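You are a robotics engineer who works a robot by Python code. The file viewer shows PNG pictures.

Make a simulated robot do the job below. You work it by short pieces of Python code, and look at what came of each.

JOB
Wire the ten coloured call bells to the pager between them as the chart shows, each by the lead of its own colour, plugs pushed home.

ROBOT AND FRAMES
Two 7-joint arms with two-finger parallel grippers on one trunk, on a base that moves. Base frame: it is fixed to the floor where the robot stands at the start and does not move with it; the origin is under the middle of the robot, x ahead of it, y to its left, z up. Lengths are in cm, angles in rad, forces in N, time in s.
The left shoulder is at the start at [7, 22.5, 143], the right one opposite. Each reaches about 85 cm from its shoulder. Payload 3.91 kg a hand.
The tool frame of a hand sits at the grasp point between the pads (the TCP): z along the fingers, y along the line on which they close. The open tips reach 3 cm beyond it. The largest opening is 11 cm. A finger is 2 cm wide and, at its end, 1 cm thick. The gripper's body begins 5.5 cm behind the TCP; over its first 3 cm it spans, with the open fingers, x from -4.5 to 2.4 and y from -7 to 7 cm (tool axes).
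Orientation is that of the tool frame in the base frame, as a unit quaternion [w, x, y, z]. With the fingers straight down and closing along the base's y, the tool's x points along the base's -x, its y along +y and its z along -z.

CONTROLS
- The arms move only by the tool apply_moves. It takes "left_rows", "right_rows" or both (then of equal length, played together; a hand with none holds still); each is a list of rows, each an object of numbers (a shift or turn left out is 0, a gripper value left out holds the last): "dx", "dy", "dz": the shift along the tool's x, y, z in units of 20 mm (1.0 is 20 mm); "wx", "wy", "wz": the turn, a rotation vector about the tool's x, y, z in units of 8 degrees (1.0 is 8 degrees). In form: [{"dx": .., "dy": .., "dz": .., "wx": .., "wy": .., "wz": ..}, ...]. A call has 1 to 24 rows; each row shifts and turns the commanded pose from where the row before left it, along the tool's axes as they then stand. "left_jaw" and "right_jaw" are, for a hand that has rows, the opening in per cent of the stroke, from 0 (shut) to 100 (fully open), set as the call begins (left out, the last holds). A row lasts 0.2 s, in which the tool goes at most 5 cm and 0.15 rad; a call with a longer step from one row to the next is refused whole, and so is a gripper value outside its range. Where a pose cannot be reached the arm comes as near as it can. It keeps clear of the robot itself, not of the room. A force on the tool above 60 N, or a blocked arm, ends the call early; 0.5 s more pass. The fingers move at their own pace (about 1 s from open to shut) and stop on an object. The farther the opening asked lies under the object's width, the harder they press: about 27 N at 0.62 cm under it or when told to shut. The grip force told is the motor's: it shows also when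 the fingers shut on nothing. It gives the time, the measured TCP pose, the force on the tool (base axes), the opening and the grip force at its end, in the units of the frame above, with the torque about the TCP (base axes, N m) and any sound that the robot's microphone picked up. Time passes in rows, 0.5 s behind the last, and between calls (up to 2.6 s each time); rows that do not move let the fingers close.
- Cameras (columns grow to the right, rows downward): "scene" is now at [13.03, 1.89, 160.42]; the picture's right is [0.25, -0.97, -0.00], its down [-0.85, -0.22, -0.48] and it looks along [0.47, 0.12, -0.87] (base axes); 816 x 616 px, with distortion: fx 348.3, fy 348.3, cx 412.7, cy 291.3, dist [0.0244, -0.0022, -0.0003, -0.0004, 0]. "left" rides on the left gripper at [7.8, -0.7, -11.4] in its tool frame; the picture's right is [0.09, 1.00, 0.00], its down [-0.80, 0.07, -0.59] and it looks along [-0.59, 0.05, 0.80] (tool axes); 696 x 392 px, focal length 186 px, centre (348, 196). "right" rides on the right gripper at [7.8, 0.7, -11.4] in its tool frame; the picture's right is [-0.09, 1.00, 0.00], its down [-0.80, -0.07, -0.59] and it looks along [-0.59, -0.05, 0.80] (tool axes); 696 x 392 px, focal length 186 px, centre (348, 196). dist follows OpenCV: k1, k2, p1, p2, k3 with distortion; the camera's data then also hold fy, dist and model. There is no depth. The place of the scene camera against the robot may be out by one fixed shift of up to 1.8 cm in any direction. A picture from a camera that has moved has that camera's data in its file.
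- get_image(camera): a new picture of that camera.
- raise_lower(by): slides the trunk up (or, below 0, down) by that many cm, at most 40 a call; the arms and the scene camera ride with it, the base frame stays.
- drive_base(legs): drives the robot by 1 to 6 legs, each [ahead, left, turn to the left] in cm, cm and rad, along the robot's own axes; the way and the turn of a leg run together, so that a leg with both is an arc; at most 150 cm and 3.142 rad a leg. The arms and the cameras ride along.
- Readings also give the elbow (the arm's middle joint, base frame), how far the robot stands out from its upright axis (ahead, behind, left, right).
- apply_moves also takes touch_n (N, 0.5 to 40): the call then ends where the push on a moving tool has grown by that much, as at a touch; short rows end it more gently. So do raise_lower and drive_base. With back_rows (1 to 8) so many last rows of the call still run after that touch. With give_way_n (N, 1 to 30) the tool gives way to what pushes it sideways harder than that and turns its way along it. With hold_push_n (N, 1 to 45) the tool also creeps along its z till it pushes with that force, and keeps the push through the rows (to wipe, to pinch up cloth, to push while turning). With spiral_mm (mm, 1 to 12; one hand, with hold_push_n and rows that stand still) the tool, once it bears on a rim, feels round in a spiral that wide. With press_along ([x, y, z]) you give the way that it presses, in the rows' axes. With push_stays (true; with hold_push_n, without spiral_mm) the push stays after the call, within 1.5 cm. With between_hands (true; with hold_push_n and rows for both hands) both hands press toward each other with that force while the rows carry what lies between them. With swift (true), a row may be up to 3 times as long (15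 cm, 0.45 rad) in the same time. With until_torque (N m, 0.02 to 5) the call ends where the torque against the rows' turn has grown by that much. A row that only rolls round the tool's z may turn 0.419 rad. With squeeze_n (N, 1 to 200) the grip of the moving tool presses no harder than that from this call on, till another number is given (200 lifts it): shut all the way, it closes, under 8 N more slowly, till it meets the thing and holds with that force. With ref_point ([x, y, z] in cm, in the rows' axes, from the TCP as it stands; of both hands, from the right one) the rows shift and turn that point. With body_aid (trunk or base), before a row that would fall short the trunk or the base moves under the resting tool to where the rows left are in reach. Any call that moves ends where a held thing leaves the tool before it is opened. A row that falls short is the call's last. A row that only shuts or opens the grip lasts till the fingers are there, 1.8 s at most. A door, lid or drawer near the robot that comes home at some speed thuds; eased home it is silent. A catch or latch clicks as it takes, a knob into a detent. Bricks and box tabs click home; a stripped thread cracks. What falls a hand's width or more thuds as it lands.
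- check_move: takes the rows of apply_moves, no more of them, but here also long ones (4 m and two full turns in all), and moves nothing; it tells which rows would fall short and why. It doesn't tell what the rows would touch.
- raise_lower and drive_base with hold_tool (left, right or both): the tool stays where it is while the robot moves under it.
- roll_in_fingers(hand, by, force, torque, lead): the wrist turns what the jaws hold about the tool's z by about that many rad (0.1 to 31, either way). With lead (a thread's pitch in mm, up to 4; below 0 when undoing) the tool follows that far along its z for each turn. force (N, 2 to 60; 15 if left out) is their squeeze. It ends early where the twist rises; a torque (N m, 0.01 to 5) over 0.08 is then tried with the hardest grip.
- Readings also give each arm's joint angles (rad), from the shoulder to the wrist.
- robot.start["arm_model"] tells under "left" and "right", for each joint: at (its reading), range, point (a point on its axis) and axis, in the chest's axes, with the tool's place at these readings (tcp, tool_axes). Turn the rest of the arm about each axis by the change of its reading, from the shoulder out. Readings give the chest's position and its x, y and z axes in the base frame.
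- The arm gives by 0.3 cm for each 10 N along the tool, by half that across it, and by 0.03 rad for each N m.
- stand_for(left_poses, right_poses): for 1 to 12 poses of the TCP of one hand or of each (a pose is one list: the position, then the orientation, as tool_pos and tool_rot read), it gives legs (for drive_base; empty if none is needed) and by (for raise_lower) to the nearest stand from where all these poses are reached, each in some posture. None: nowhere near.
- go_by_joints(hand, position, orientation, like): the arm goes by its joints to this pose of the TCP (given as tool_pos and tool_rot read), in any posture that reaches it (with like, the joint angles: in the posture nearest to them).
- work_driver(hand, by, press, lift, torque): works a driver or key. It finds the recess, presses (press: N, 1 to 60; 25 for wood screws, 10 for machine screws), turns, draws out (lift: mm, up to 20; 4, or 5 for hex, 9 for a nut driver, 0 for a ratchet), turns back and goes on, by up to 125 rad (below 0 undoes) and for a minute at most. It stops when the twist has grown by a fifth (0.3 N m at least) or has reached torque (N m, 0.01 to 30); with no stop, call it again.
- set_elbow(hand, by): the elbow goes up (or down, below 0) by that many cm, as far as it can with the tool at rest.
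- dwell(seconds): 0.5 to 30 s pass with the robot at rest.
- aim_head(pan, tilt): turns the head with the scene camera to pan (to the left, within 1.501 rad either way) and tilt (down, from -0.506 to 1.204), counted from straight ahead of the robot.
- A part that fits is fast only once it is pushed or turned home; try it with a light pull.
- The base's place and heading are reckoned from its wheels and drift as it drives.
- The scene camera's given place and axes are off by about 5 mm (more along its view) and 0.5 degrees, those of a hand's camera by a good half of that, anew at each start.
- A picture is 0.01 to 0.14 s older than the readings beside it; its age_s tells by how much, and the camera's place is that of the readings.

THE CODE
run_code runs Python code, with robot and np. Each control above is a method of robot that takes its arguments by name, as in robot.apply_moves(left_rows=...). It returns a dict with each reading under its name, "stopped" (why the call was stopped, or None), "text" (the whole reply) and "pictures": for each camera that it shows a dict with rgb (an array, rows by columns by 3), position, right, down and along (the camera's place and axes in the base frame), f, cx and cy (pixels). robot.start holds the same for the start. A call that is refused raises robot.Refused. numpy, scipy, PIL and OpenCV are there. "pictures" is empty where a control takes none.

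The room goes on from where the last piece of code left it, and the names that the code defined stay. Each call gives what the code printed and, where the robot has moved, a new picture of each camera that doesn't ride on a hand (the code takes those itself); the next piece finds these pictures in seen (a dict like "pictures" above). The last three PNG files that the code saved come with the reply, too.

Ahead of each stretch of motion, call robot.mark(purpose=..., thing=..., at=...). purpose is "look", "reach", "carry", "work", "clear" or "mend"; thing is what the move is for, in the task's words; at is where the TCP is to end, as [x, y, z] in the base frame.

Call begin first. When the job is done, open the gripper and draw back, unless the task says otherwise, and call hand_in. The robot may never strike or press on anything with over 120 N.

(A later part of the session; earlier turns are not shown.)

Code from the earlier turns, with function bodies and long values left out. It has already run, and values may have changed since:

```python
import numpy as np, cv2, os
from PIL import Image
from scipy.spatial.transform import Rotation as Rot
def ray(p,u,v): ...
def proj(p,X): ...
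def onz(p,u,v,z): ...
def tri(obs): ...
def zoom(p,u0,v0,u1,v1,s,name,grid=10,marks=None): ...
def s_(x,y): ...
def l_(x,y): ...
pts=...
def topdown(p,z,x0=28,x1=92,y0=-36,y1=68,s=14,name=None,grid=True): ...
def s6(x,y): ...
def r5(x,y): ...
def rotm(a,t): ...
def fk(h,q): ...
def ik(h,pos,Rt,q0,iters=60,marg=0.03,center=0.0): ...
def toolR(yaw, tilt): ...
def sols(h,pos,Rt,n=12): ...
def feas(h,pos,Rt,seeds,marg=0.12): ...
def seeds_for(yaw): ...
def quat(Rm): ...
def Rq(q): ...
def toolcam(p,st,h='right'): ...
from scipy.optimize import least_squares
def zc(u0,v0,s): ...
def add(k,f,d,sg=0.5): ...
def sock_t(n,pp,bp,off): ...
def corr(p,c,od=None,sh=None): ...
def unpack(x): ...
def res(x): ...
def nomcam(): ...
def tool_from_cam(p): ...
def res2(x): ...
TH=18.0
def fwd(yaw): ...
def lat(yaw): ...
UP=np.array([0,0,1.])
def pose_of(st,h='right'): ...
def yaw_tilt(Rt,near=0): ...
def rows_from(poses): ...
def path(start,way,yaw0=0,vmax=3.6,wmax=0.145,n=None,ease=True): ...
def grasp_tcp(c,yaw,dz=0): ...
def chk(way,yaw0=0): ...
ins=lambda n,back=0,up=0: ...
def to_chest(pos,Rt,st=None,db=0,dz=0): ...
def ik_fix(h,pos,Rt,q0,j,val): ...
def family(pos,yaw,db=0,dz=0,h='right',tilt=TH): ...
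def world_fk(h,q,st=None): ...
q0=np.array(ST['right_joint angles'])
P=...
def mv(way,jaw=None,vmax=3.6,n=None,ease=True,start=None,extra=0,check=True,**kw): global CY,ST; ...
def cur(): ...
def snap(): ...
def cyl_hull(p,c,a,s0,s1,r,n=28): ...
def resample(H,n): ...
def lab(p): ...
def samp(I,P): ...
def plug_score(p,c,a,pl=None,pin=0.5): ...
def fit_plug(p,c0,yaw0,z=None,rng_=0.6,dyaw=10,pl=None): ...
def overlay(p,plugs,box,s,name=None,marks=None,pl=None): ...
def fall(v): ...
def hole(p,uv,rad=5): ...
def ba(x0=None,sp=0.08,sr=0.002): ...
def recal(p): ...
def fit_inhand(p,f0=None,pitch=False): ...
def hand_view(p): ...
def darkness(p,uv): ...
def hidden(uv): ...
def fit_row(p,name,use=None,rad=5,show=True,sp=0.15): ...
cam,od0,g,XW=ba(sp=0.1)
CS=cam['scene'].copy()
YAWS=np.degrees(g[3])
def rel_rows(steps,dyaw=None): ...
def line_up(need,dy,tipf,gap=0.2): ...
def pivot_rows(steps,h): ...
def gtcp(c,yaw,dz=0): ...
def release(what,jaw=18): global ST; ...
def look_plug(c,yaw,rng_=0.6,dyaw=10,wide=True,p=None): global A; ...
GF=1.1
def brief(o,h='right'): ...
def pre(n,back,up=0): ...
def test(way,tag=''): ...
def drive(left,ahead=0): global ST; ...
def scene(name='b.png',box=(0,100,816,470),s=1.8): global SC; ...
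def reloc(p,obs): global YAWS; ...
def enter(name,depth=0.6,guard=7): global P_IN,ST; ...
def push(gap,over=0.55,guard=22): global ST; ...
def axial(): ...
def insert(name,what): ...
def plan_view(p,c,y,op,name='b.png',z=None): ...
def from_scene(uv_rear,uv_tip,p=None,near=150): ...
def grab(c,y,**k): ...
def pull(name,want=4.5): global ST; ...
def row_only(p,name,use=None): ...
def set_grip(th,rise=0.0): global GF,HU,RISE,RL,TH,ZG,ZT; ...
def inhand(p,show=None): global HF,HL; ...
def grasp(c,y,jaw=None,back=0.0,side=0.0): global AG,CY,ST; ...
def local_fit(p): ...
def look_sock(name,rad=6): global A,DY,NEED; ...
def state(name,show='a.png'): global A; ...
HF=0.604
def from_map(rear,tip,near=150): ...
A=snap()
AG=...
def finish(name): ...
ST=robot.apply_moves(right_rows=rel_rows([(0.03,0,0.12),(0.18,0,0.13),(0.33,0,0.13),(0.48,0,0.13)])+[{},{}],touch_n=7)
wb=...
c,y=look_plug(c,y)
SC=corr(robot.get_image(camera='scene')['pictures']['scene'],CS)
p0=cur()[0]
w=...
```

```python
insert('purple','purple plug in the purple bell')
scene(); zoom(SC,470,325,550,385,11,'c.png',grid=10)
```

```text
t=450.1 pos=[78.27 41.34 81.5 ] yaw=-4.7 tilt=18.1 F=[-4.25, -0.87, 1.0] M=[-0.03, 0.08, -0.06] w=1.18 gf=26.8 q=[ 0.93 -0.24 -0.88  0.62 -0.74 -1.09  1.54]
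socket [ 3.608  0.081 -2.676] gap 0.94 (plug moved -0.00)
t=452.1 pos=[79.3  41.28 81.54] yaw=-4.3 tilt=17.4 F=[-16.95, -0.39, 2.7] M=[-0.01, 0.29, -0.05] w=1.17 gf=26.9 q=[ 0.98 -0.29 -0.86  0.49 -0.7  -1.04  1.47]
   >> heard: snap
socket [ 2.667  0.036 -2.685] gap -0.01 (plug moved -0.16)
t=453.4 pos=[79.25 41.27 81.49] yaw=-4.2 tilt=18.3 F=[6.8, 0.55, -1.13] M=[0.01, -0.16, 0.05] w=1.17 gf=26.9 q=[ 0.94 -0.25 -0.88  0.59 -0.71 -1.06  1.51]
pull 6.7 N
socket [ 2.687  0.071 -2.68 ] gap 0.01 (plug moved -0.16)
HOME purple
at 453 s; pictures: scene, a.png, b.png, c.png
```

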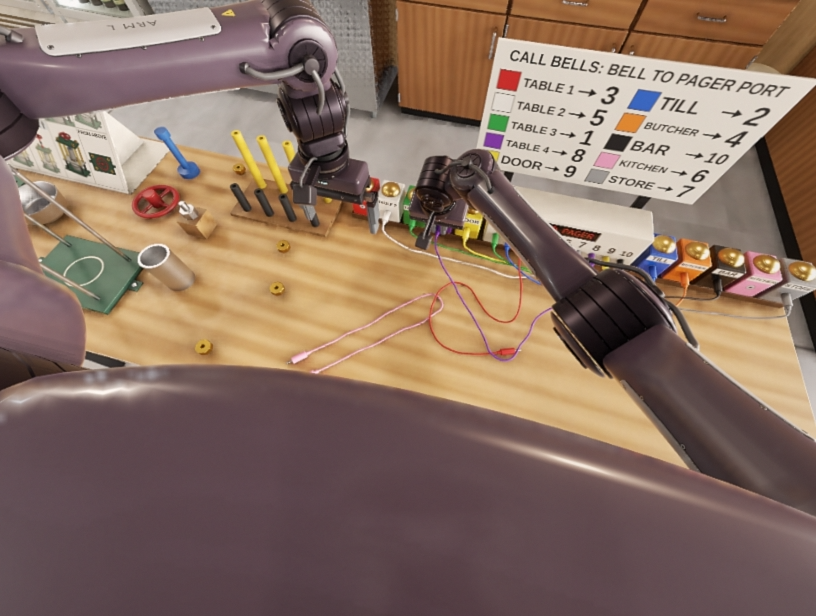

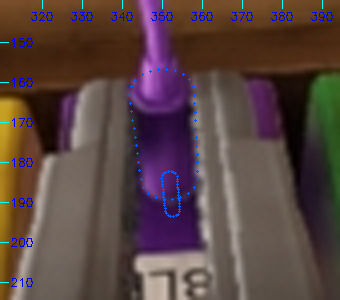

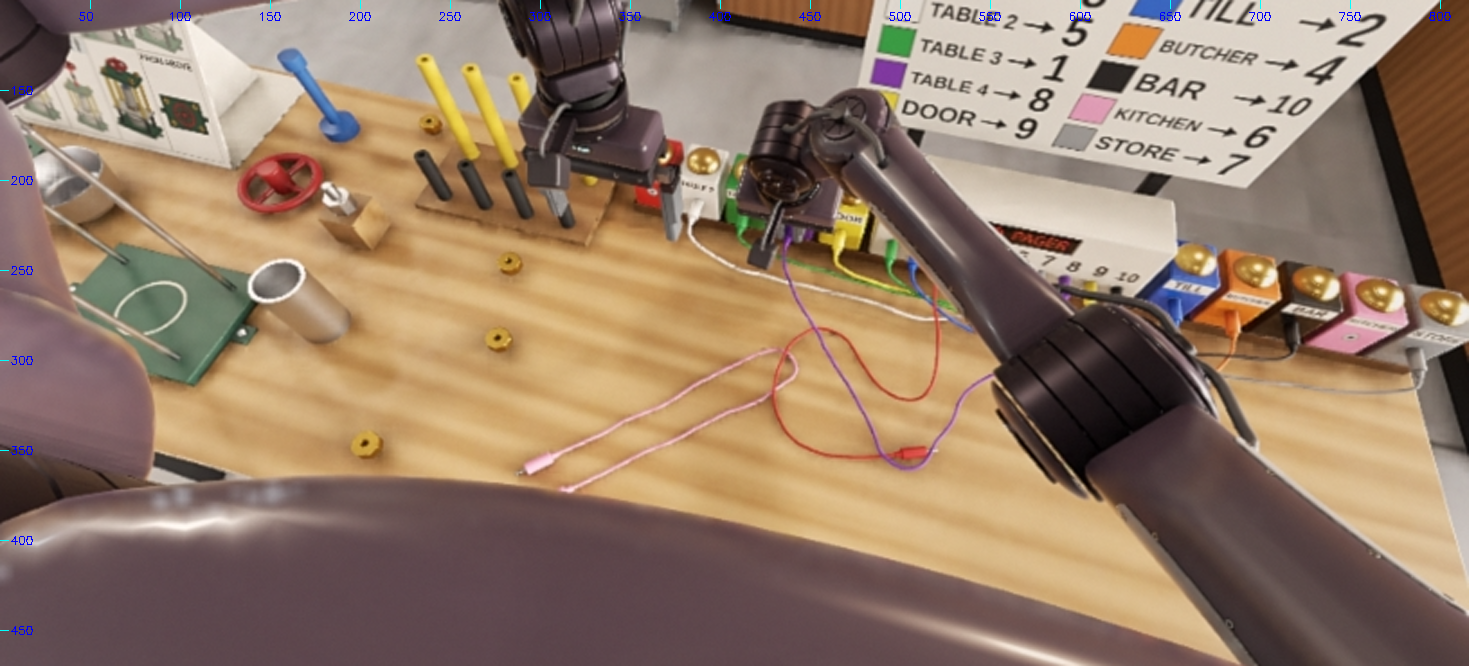

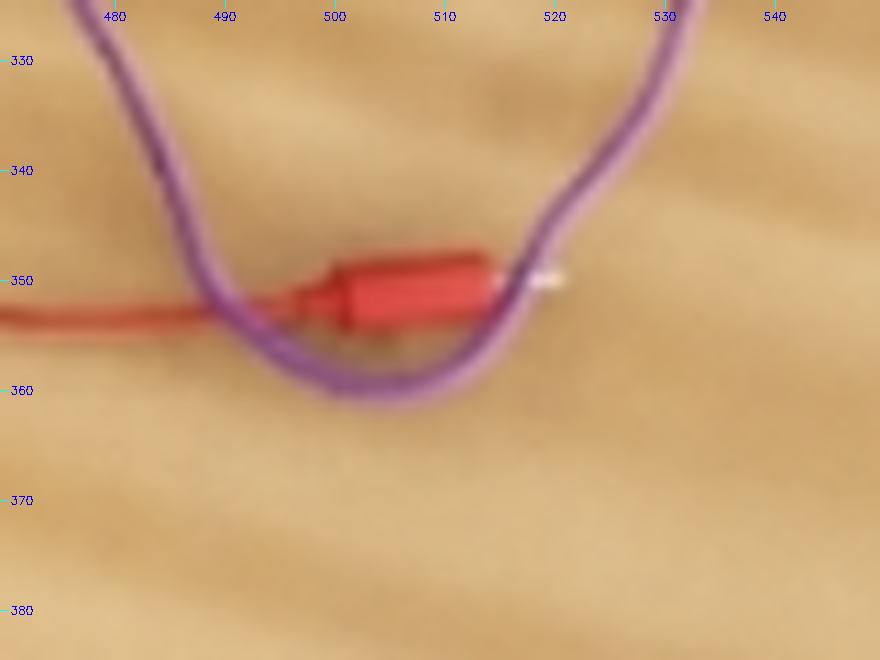

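```python
c,y=from_scene((500,351.6),(521,350),near=270)
p0=cur()[0]
w=[(p0+UP*4.5-fwd(YAWS)*1,YAWS+3,TH),((66,31,91),y/2,TH),(gtcp(c,y,4.5),y,TH)]
test(w+[(gtcp(c,y,0),y,TH)])
print(ST['right_joint angles'], ST['right_elbow'])
print(robot.check_move.__doc__)
```

```text
scene plug [55.466 23.21  74.6  ] 286.5 5.01
 20 every row is in reach
[0.944, -0.251, -0.878, 0.586, -0.714, -1.065, 1.508] [46.98, 19.99, 108.27]
None
at 453 s; pictures: scene
```

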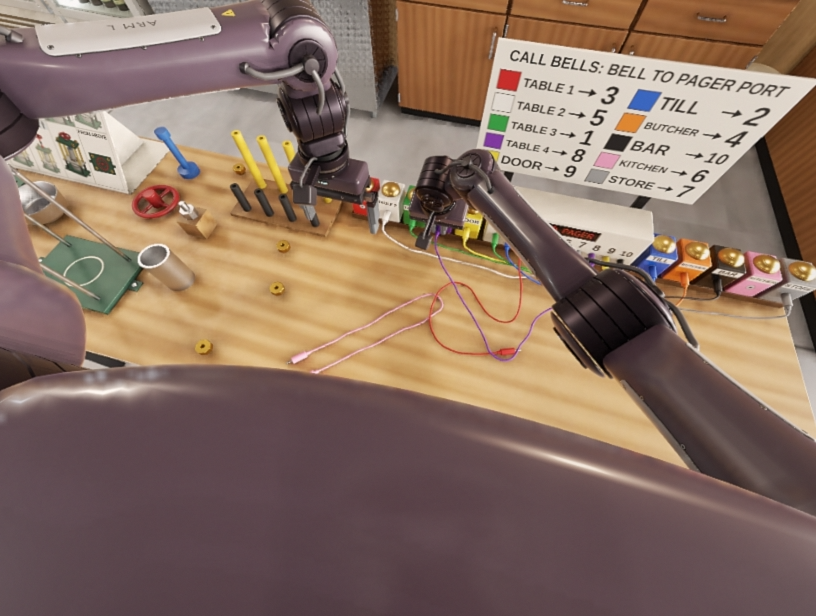

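```python
y2=y-360
w2=[(p0+UP*4.5-fwd(YAWS)*1,YAWS-3,TH),((66,31,89),y2/2,TH),(gtcp(c,y2,4.5),y2,TH)]
test(w2+[(gtcp(c,y2,0),y2,TH)],'short')
test(w2+[(gtcp(c,y2-8,0),y2-8,TH)],'short+8')
w3=[(p0+UP*4.5-fwd(YAWS)*1,YAWS-3,TH),((66,31,89),y2/2,12),(gtcp(c,y2,4.5),y2,8),(gtcp(c,y2,0),y2,8)]
test(w3,'short tilt 8')
test(w+[(gtcp(c,y+8,0),y+8,TH)],'long+8')
```

```text
short 13 every row is in reach
short+8 13 every row is in reach
short tilt 8 13 every row is in reach
long+8 20 every row is in reach
at 453 s; pictures: scene
```

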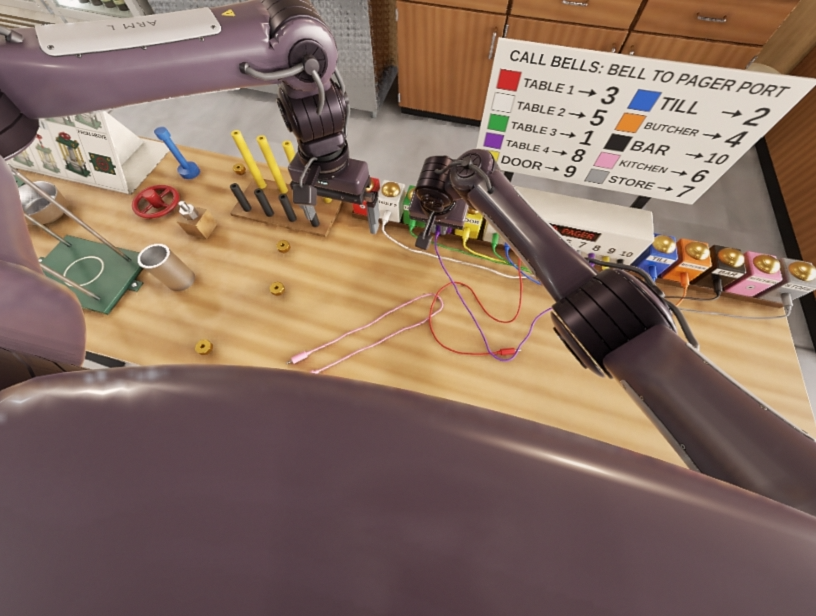

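```python
y=y2
release('purple plug in the purple bell')
p0=cur()[0]
robot.mark(purpose='reach',thing='second red plug',at=gtcp(c,y).tolist())
mv([(p0+UP*4.5-fwd(YAWS)*1,YAWS-3,TH),((66,31,88),y/2,TH),(gtcp(c,y,4.5),y,TH)],jaw=18)
c,y=look_plug(c,y); plan_view(A,c,y,2.0,z=74.5)
```

```text
t=455.0 pos=[79.19 41.16 81.54] yaw=-4.2 tilt=18.3 F=[-0.12, 0.15, -0.57] M=[0.04, 0.0, 0.01] w=1.97 gf=0.2 q=[ 0.95 -0.25 -0.88  0.58 -0.71 -1.06  1.5 ]
t=458.9 pos=[54.95 24.63 81.66] yaw=-73.7 tilt=17.8 F=[-0.4, 0.1, -1.4] M=[-0.01, 0.01, -0.01] w=1.97 gf=0.0 q=[ 0.1   0.25 -0.74  1.87 -0.11 -1.89  2.04]
   rows 12 aim [55.15 24.26 81.7 ]
plug [55.207 23.165 74.6  ] -73.7 score 4.52
at 459 s; pictures: scene, a.png, b.png
```

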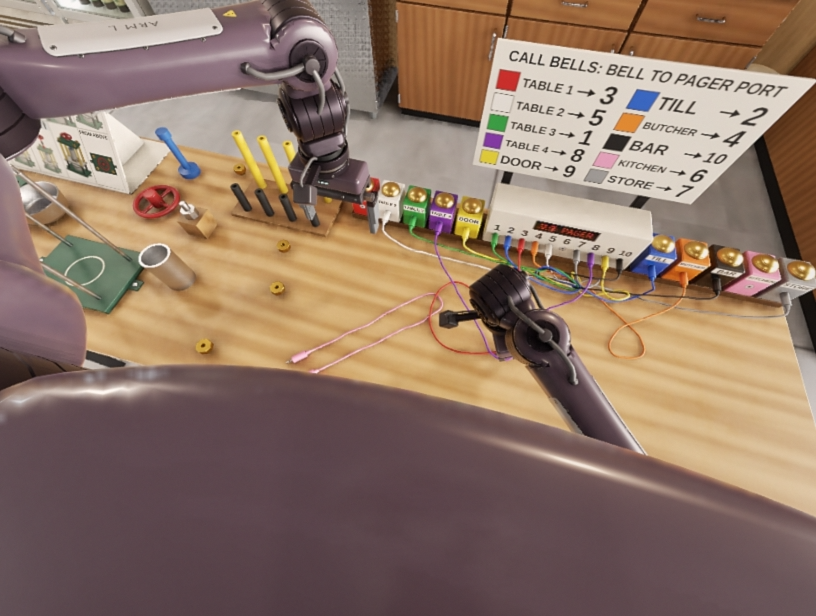

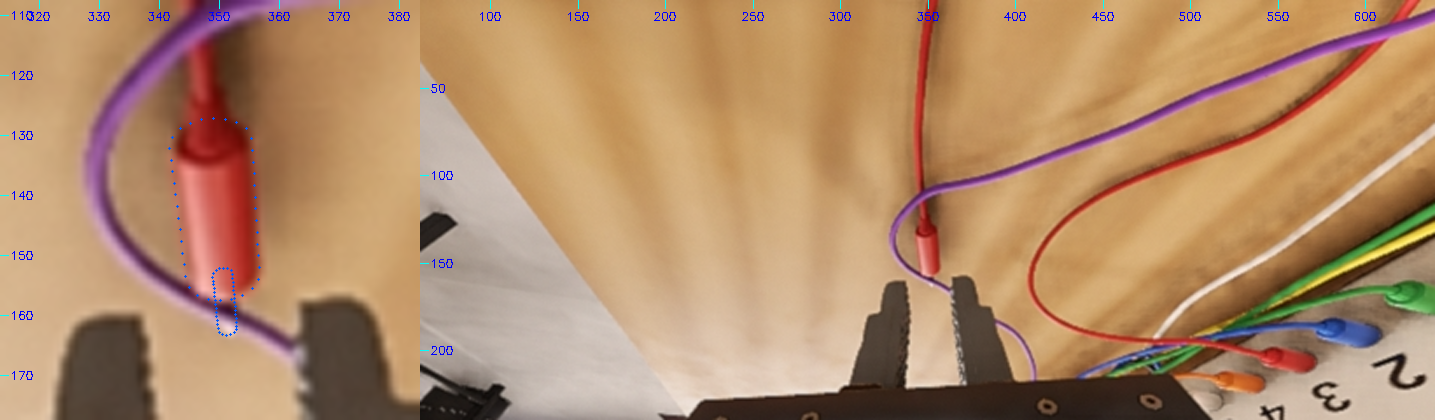

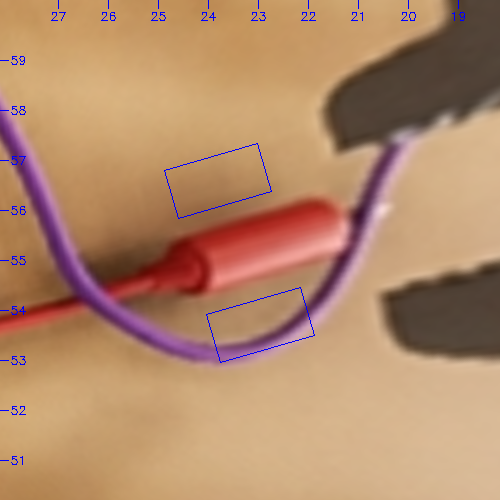

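```python
grab(c,y,side=0.2)
zoom(AG,270,90,430,220,6,'b.png',grid=20)
```

```text
t=461.6 pos=[55.13 24.15 77.36] yaw=-73.5 tilt=17.8 F=[0.4, -0.3, 2.1] M=[-0.01, 0.03, 0.01] w=1.97 gf=0.1 q=[ 0.1   0.28 -0.77  1.77 -0.1  -1.76  2.06]
   >> stopped in row 7 (right hand): the force on the tool changed by as much as was asked; the commanded pose now lies on the row's line, as far along as t
z 77.43 between fingers [ 0.805 -0.048 -2.6  ] -0.4 4.75
Traceback (most recent call last):
  File "code104", line 1, in <module>
    grab(c,y,side=0.2)
    ~~~~^^^^^^^^^^^^^^
  File "code45", line 3, in grab
    grasp(c,y,**k); assert 1.08<ST['right_width']<1.28, 'odd width'
    ~~~~~^^^^^^^^^
  File "code48", line 25, in grasp
    Image.fromarray(a).save('a.png'); raise RuntimeError('look first')
                                      ^^^^^^^^^^^^^^^^^^^^^^^^^^^^^^^^
RuntimeError: look first
at 462 s; pictures: scene, a.png
```

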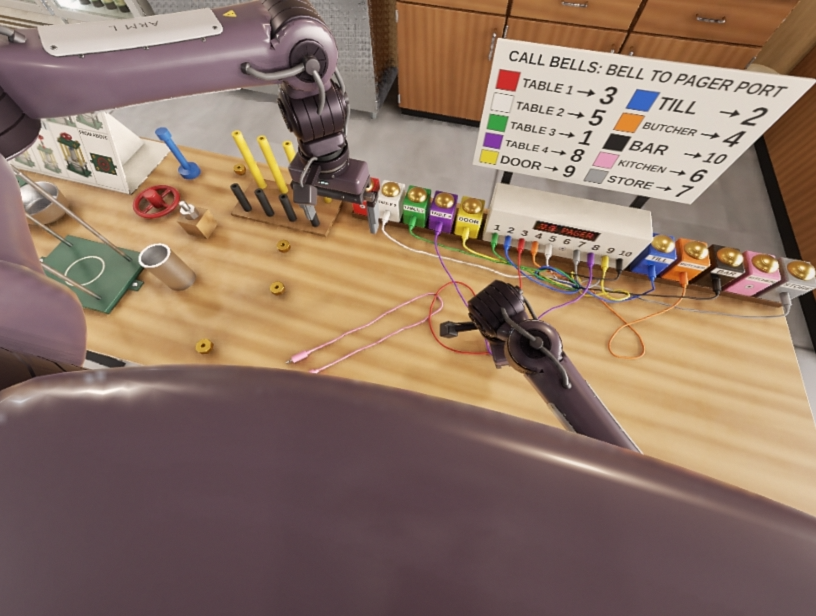

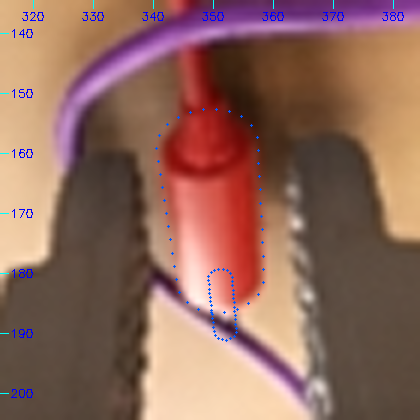

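```python
rows=[{},{}]+rel_rows([(-0.04,0,-0.11),(-0.08,0,-0.22),(-0.1,0,-0.30),(-0.1,0,-0.38)])
ST=robot.apply_moves(right_rows=rows,right_jaw=13,touch_n=2.5); brief(ST)
p=snap(); z=(p['tool'][0][2]+cur()[0][2])/2
H=hand_view(p); c2,y2,s=fit_plug(H,(GF,0),0,z=-(z-74.54),rng_=0.4,dyaw=5); print('z',round(z,2),'between fingers',c2,round(y2,1),round(s,2))
Image.fromarray(overlay(H,[(c2,fwd(y2))],(305,125,395,215),8)).save('a.png')
```

```text
t=463.5 pos=[55.14 24.17 77.38] yaw=-73.8 tilt=18.0 F=[-0.1, -1.2, 0.7] M=[0.02, 0.01, -0.02] w=1.46 gf=0.1 q=[ 0.1   0.28 -0.78  1.77 -0.1  -1.76  2.07]
   >> stopped in row 5 (right hand): the force on the tool changed by as much as was asked; the commanded pose now lies on the row's line, as far along as t
z 77.44 between fingers [ 1.049  0.067 -2.897] -0.4 4.76
at 463 s; pictures: scene, a.png
```

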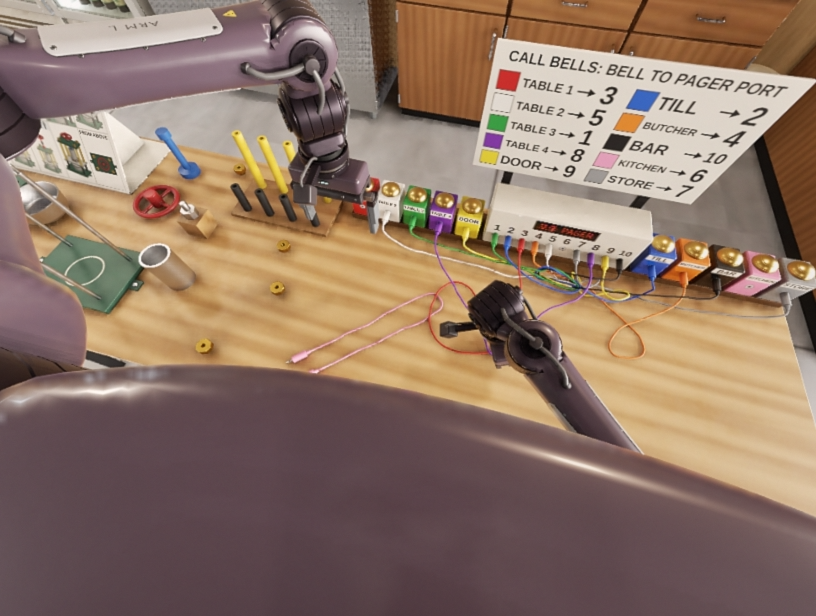

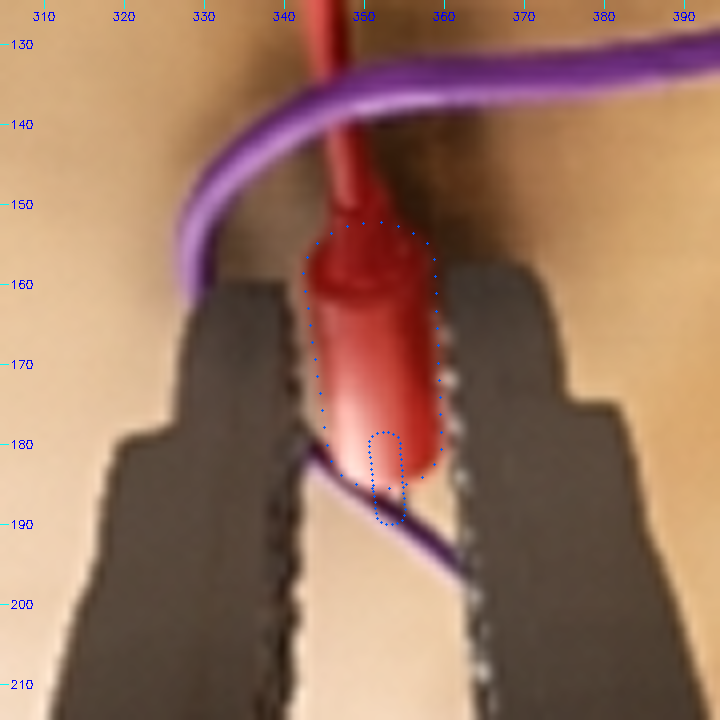

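```python
HU=2.71+(77.42-77.14)
ST=robot.apply_moves(right_rows=[{}],right_jaw=0); brief(ST)
AG=snap(); b=inhand(AG); print(HF,HU)
Image.fromarray(b).save('a.png'); zoom(AG,290,110,410,220,7,'b.png',grid=20)
```

```text
t=464.2 pos=[55.12 24.12 77.36] yaw=-73.6 tilt=18.1 F=[-0.25, 0.39, 1.32] M=[0.01, 0.06, 0.01] w=1.13 gf=27.1 q=[ 0.1   0.28 -0.77  1.76 -0.1  -1.76  2.06]
in hand [ 1.136 -0.032 -2.99 ] -1.2 4.91
1.1356856051823085 2.990000000000001
at 464 s; pictures: scene, a.png, b.png
```

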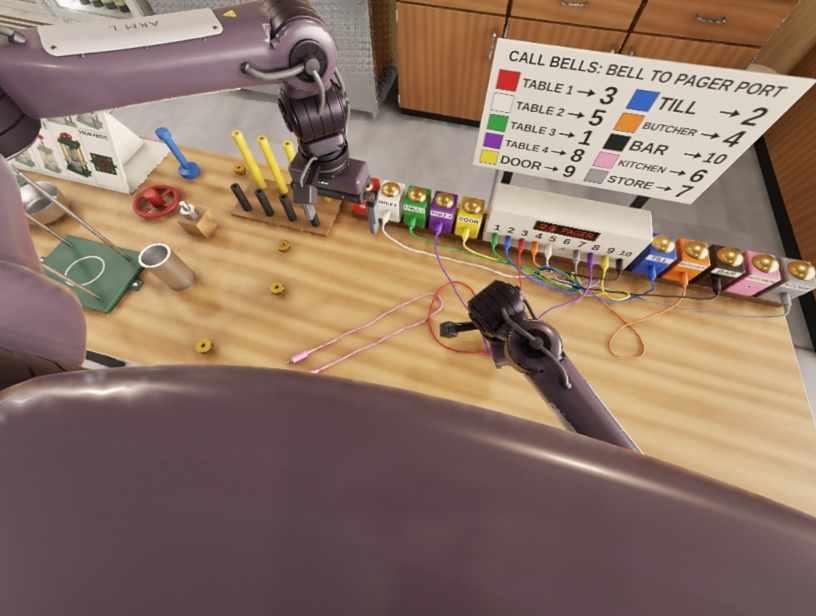

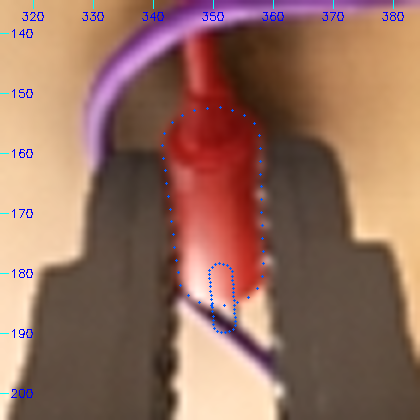

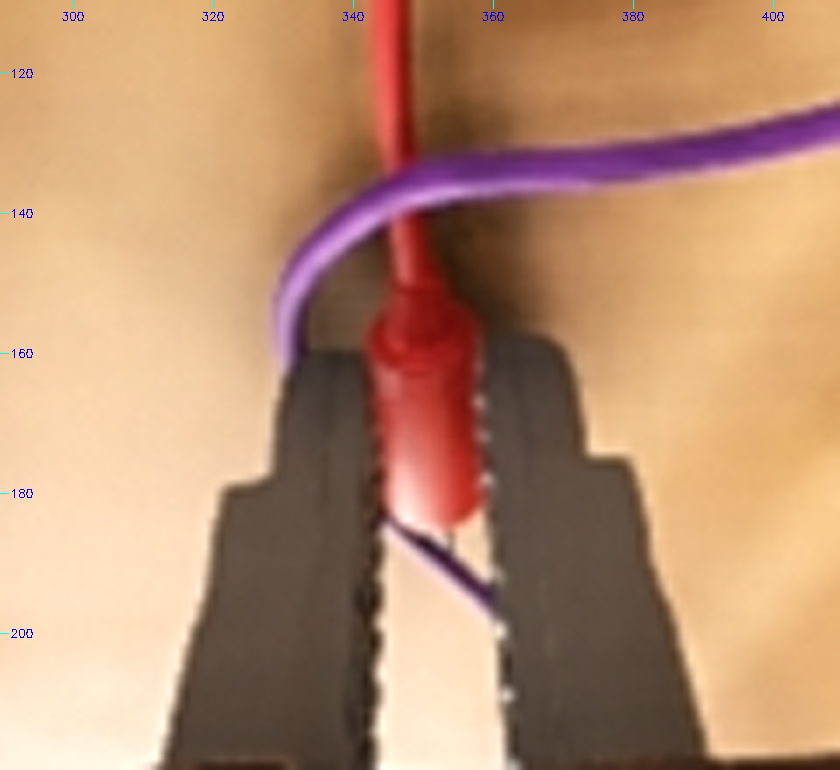

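```python
p0=cur()[0]
w=[(p0+UP*4.0+np.array([0.5,1.5,0]),y+3,TH),((59,30,89),-42,TH),((66,35,92),-6,TH)]
if test(w):
    robot.mark(purpose='carry',thing='red plug to the red bell',at=pre('red',-1.3).tolist())
    mv(w,vmax=2.6)
    A=snap(); print('plug ahead now %.2f at grasp %.2f'%(local_fit(A),HF))
    a=overlay(hand_view(A),[(np.array([HF,-0.02,-HU]),fwd(-0.5))],(305,135,400,222),5); b=zoom(A,60,0,640,240,1.8,None,grid=50); hh=min(a.shape[0],b.shape[0])
    Image.fromarray(np.hstack([a[:hh],b[:hh]])).save('a.png')
    scene()
```

```text
11 every row is in reach
t=467.1 pos=[66.12 35.11 92.06] yaw=-6.1 tilt=18.2 F=[0.2, -0.1, -0.9] M=[-0.03, 0.03, -0.04] w=1.13 gf=26.8 q=[ 0.31 -0.1  -0.56  1.72 -0.46 -1.8   1.05]
   rows 12 aim [66 35 92]
plug ahead now 1.10 at grasp 1.14
at 467 s; pictures: scene, a.png, b.png
```

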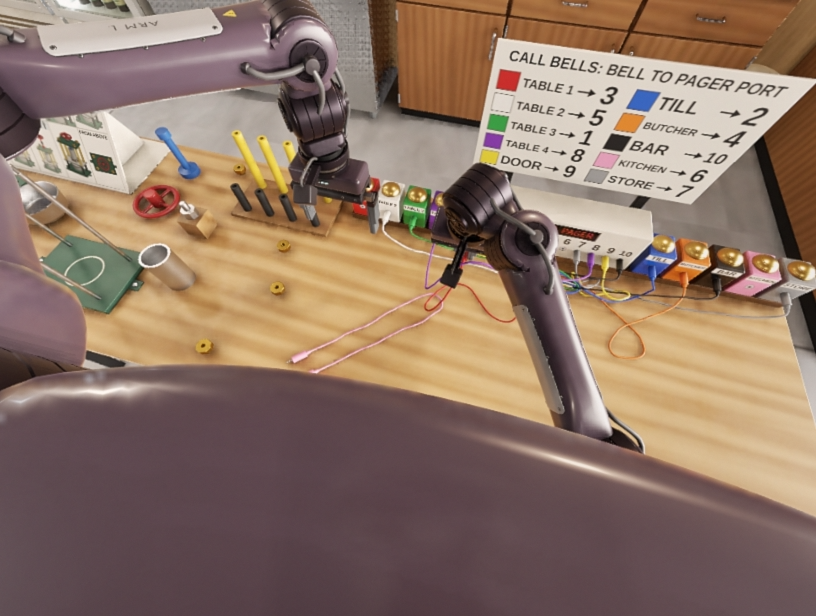

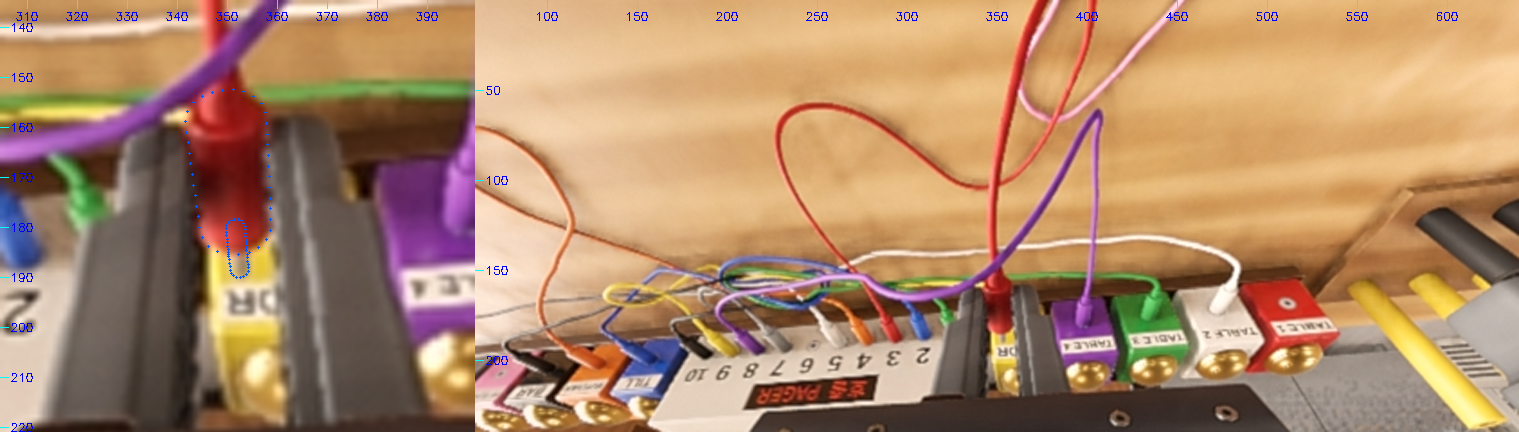

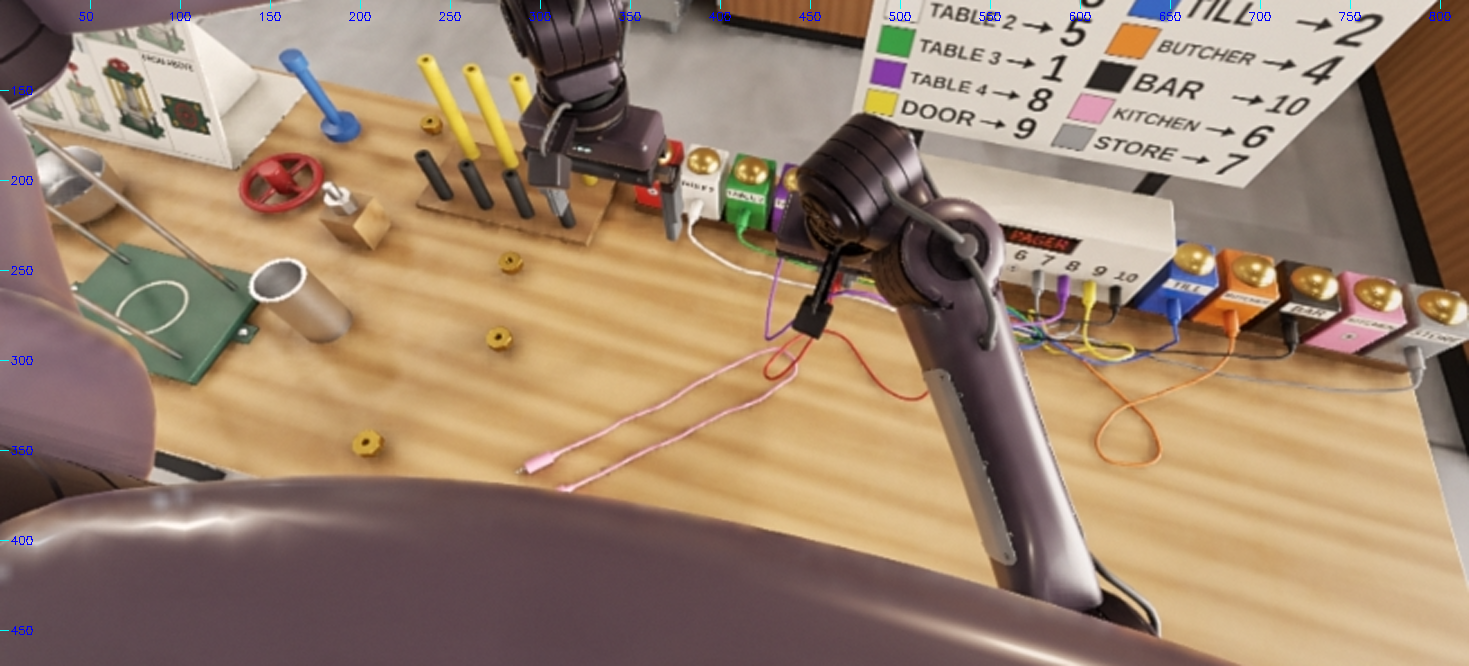

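```python
w=[((66,38,93),40,30),((66,42,94),78,42)]
if test(w):
    robot.mark(purpose='mend',thing='let the purple lead slide off the red plug',at=[66,42,94])
    mv(w,vmax=2.6)
    A=snap(); zoom(A,60,0,640,300,2.2,'a.png',grid=50)
    scene()
```

```text
12 right hand would fall short: row 6, 7, 8, 9, 10, 11, 12 (row 6: the arm would meet the robot's body; short by 0.4 cm and 0.087 rad; another posture of the arm reaches the last pose; with body_aid the robot looks for a place from w
at 467 s; pictures: scene
```

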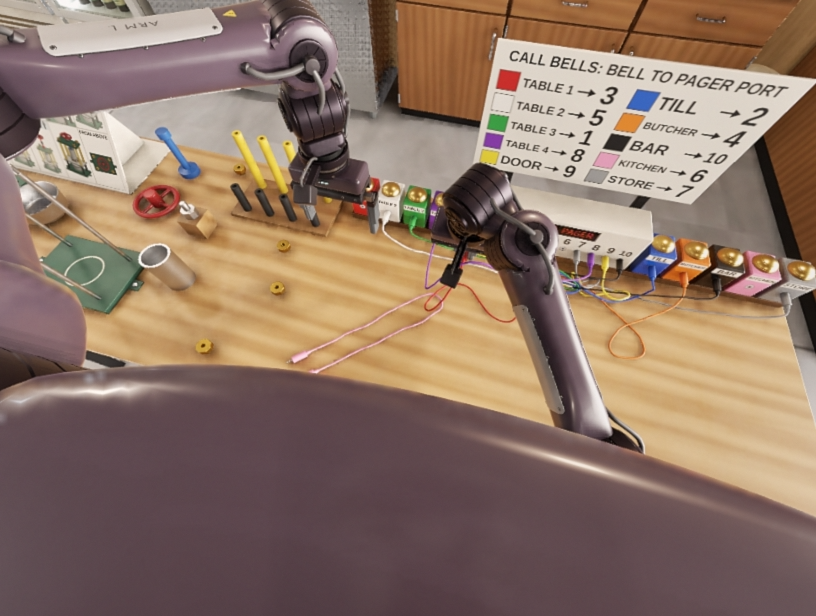

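```python
print(ST['right_elbow'],ST['left_tool_pos'],ST['stands out'])
robot.mark(purpose='carry',thing='red plug to the red bell (stand before the bell)',at=pre('red',-1.3).tolist())
ST=robot.drive_base(legs=[[0,20.5,0]],hold_tool='right'); brief(ST); print('base',ST['robot x, y, heading'],'stopped',ST['stopped'],ST['right_elbow'],ST['left_tool_pos'])
A=snap(); zoom(A,60,0,640,300,2.2,'a.png',grid=50)
scene()
```

```text
[33.37, 16.57, 96.33] [67.27, 57.79, 95.53] [53.8, 26.5, 52.1, 28.4]
t=472.2 pos=[66.   35.08 92.18] yaw=-6.2 tilt=18.1 F=[-0.1, -1.1, -0.3] M=[-0.01, 0.0, 0.01] w=1.13 gf=27.3 q=[ 0.08 -0.13  0.05  2.01 -0.61 -1.8   0.55]
base [18.46, 56.35, -0.073] stopped None [28.33, 36.74, 94.49] [68.67, 78.17, 95.48]
at 472 s; pictures: scene, a.png, b.png
```

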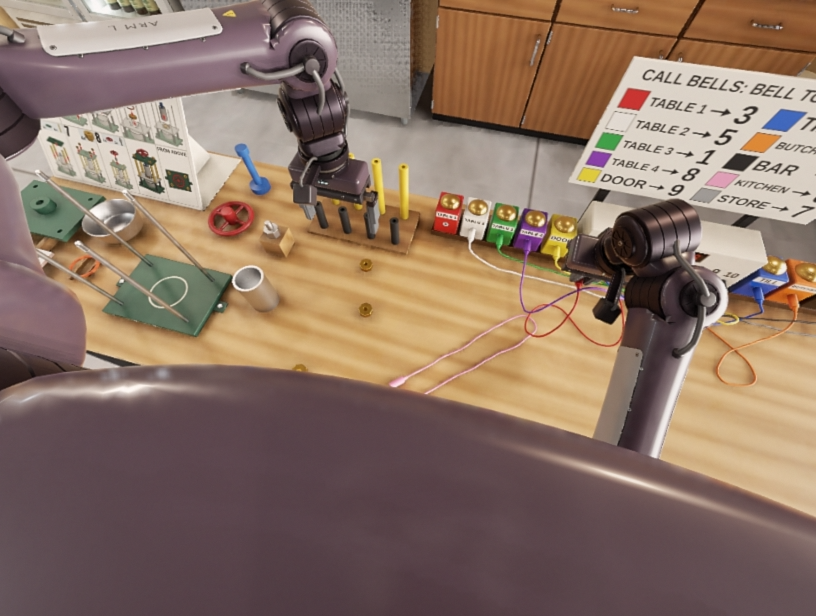

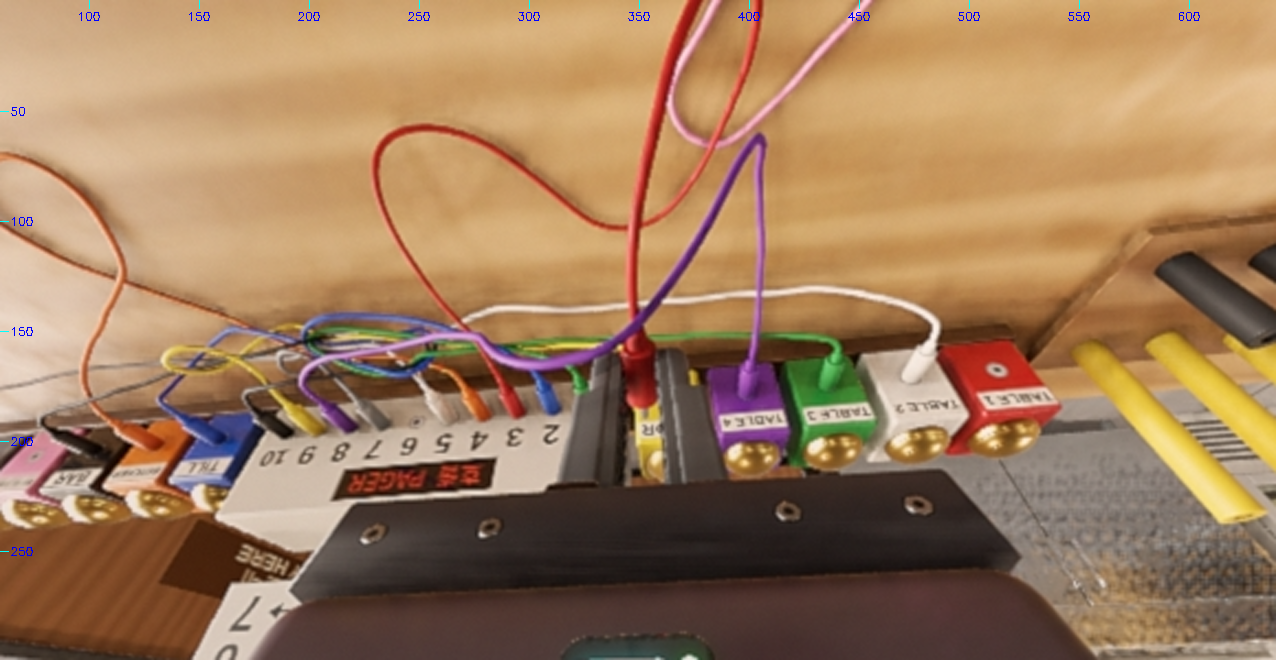

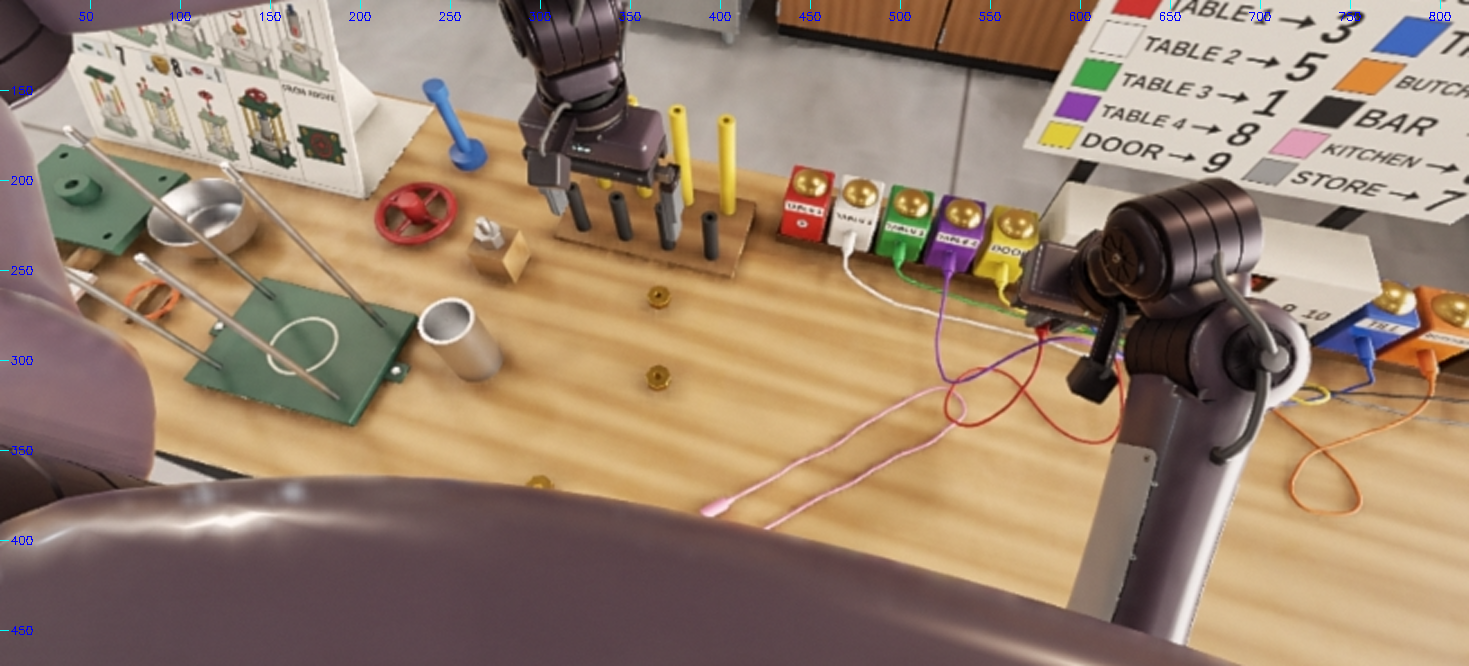

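```python
print(proj(SC,XW['red']))
zoom(SC,425,205,465,245,16,'a.png',grid=5)
print({n:np.round(proj(A,XW[n]),1) for n in ('red','p6','pink')})
w=[((66,39,93),40,30),((67,45,94),75,42),((71,54,92),45,30),(pre('red',2.2,4.5),YAWS+6,TH),(pre('red',1.1),YAWS,TH)]
test(w)
```

```text
[445.924 223.554]
{'red': array([512.6, 168.4]), 'p6': array([249.6, 191.6]), 'pink': array([ 76.6, 206.9])}
 23 right hand would fall short: row 2, 3, 4, 5, 6, 7, 8, 9, 10, 11, 21, 22, 23 (row 2: the arm would meet the robot's body; short by 0.5 cm and 0.14 rad; another posture of the arm reaches the last pose; with body_aid the robot looks
at 472 s; pictures: scene, a.png
```

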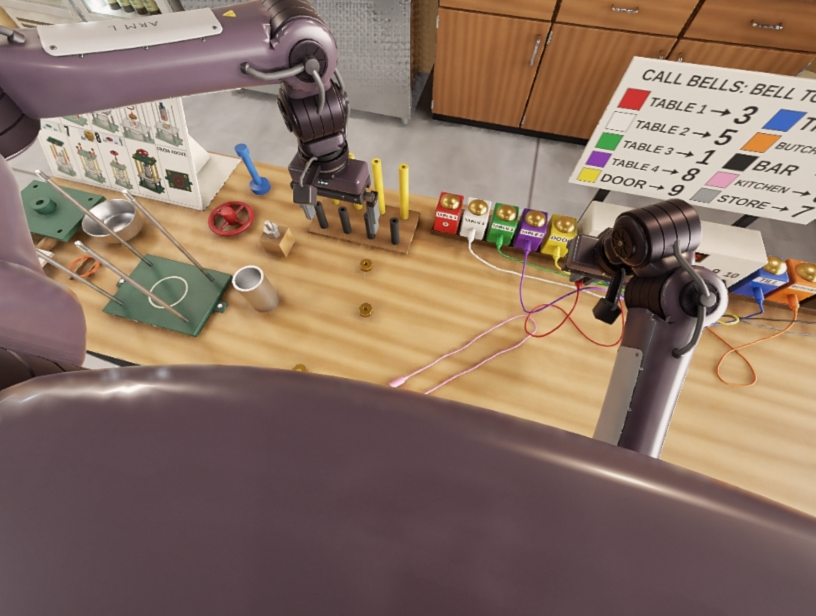

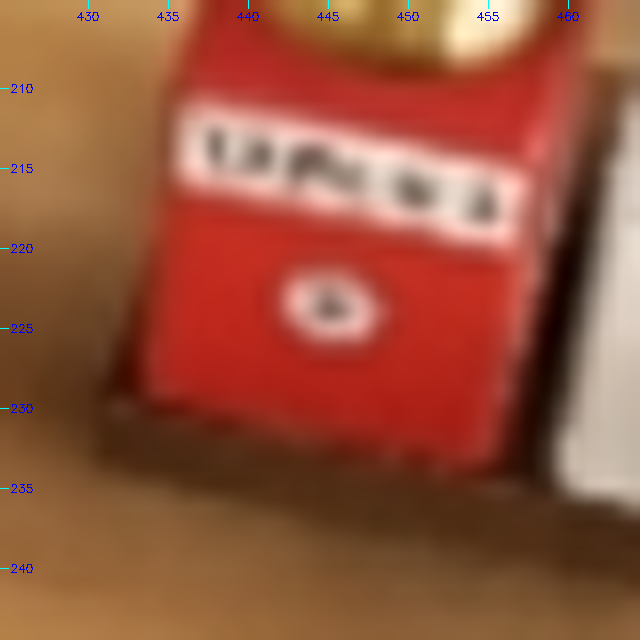

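```python
reloc(SC,{'red':(445.3,223.6)})
robot.mark(purpose='carry',thing='red plug to the red bell (elbow out of the way)',at=pre('red',-1.3).tolist())
ST=robot.set_elbow(hand='right',by=22); brief(ST); print(ST['right_elbow']); print(ST['text'][:300])
test(w)
```

```text
map shift [-0.04  0.14  0.  ] res 0.0
t=472.7 pos=[65.99 35.05 92.17] yaw=-6.2 tilt=18.1 F=[0.1, -0.4, -0.3] M=[0.01, 0.01, 0.0] w=1.13 gf=27.4 q=[ 0.08 -0.13  0.05  2.01 -0.61 -1.8   0.55]
   >> right hand out of reach, approached as far as the arm can: row 1
[28.33, 36.74, 94.49]
time_s: 472.7
left_tool_pos: [68.66, 78.16, 95.48]
left_tool_rot: [-0.001, 0.038, 0.999, 0.0]
left_contact_force: [0.4, 0.0, -0.9]
left_moment: [0.02, 0.0, 0.02]
left_width: 11.0
left_gripper_force: 0.1
left_joint angles: [1.642, 0.897, -1.733, 1.73, -1.457, 0.026, 2.402]
left_elbow: [48.66, 98.89, 
 23 right hand would fall short: row 2, 3, 4, 5, 6, 7, 8, 9, 10, 11, 21, 22, 23 (row 2: the arm would meet the robot's body; short by 0.5 cm and 0.14 rad; another posture of the arm reaches the last pose; with body_aid the robot looks
at 473 s; pictures: scene
```

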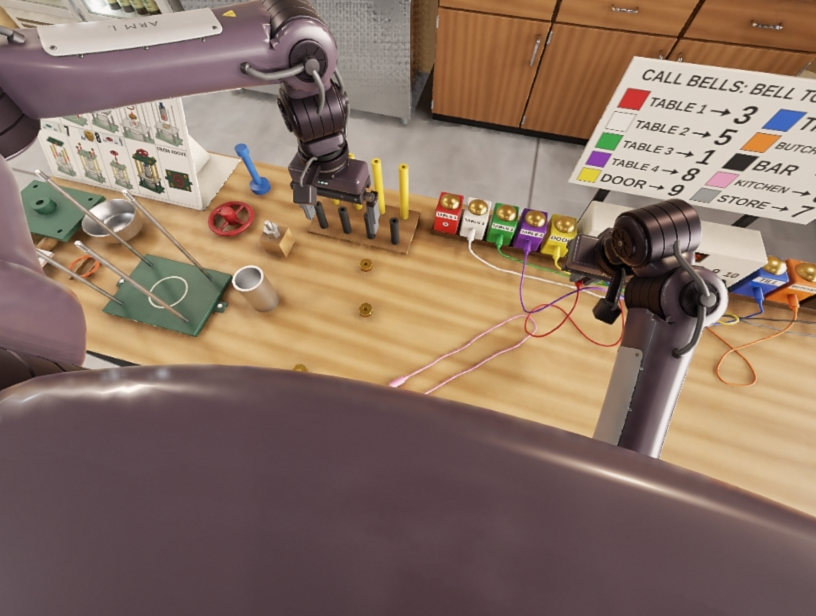

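```python
AM=robot.start['arm_model']['right']
def fk_(q,st=None):
    st=st or ST
    R=np.eye(3); t=np.zeros(3); pts=[]
    for i in range(7):
        a=np.array(AM['axis'][i]); p=np.array(AM['point'][i]); pts.append(R@p+t)
        Ri=Rot.from_rotvec(a/np.linalg.norm(a)*(q[i]-AM['at'][i])).as_matrix()
        t=t+R@(p-Ri@p); R=R@Ri
    C=np.array(st['chest axes']).T; c0=np.array(st['chest position'])
    return C@(R@np.array(AM['tcp'])+t)+c0, C@R@np.array(AM['tool_axes']).T, [C@p+c0 for p in pts]
q0=np.array(ST['right_joint angles']); P,Rq,pts=fk_(q0); print(P,cur()[0],np.round(Rq-cur()[1],3),pts[3],pts[1])
lo,hi=np.array(AM['range']).T
def ik_(p,R,q,elz):
    f=lambda q:(lambda o:np.r_[o[0]-p,30*Rot.from_matrix(o[1]@R.T).as_rotvec(),0.3*(o[2][3][2]-elz)])(fk_(q))
    s=least_squares(f,np.clip(q,lo+.01,hi-.01),bounds=(lo,hi)); return s.x,np.abs(s.fun).max()
for tgt,yy,tt in (((66,35.05,92.2),-6.2,18),((66,39,93),40,30),((67,43,94),70,40)):
    for elz in (98,106,114):
        q1,e=ik_(np.array(tgt),toolR(yy,tt),np.array([0.9,0.6,-1.3,1.7,-0.9,-1.0,1.2]),elz)
        tr=np.array([fk_(q0+(q1-q0)*s)[0]-(P+(np.array(tgt)-P)*s) for s in np.linspace(0,1,11)])
        print(tgt,yy,elz,'q',np.round(q1,2),'err',round(e,2),'elbow',np.round(fk_(q1)[2][3],1),'stray',np.round(tr[5],1))
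```

```text
Traceback (most recent call last):
  File "code112", line 11, in <module>
    q0=np.array(ST['right_joint angles']); P,Rq,pts=fk_(q0); print(P,cur()[0],np.round(Rq-cur()[1],3),pts[3],pts[1])
                                                                     ~~~^^
  File "code14", line 22, in cur
    def cur(): return pose_of(ST)
                      ~~~~~~~^^^^
  File "code11", line 9, in pose_of
    def pose_of(st,h='right'): return np.array(st[h+'_tool_pos'],float),Rq(st[h+'_tool_rot'])
                                                                        ~~^^^^^^^^^^^^^^^^^^^
TypeError: 'numpy.ndarray' object is not callable
at 473 s; pictures: none, as the robot has not moved
```

```python
import linecache,types
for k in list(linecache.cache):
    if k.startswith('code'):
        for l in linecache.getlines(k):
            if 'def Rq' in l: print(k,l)
def Rq(q): return Rot.from_quat([q[1],q[2],q[3],q[0]]).as_matrix()
def gl(co):
    s=set(co.co_names)
    for c_ in co.co_consts:
        if isinstance(c_,types.CodeType): s|=gl(c_)
    return s
for n_,f_ in list(globals().items()):
    if isinstance(f_,types.FunctionType) and f_.__code__.co_filename.startswith('code'):
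        u=gl(f_.__code__)&{'P','pts','AM','q0','lo','hi','fk_','ik_','w','w1','w2','w3','av','g','b','ims','rows','H','z','s','p','a'}
        if u: print(n_,u)
print(cur())
```

```text
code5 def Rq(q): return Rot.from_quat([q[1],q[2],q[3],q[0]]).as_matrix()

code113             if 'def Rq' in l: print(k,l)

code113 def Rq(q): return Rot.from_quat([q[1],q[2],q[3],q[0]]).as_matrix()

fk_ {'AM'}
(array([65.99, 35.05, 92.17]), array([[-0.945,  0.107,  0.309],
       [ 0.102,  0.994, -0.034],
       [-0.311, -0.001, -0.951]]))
at 473 s; pictures: none, as the robot has not moved
```

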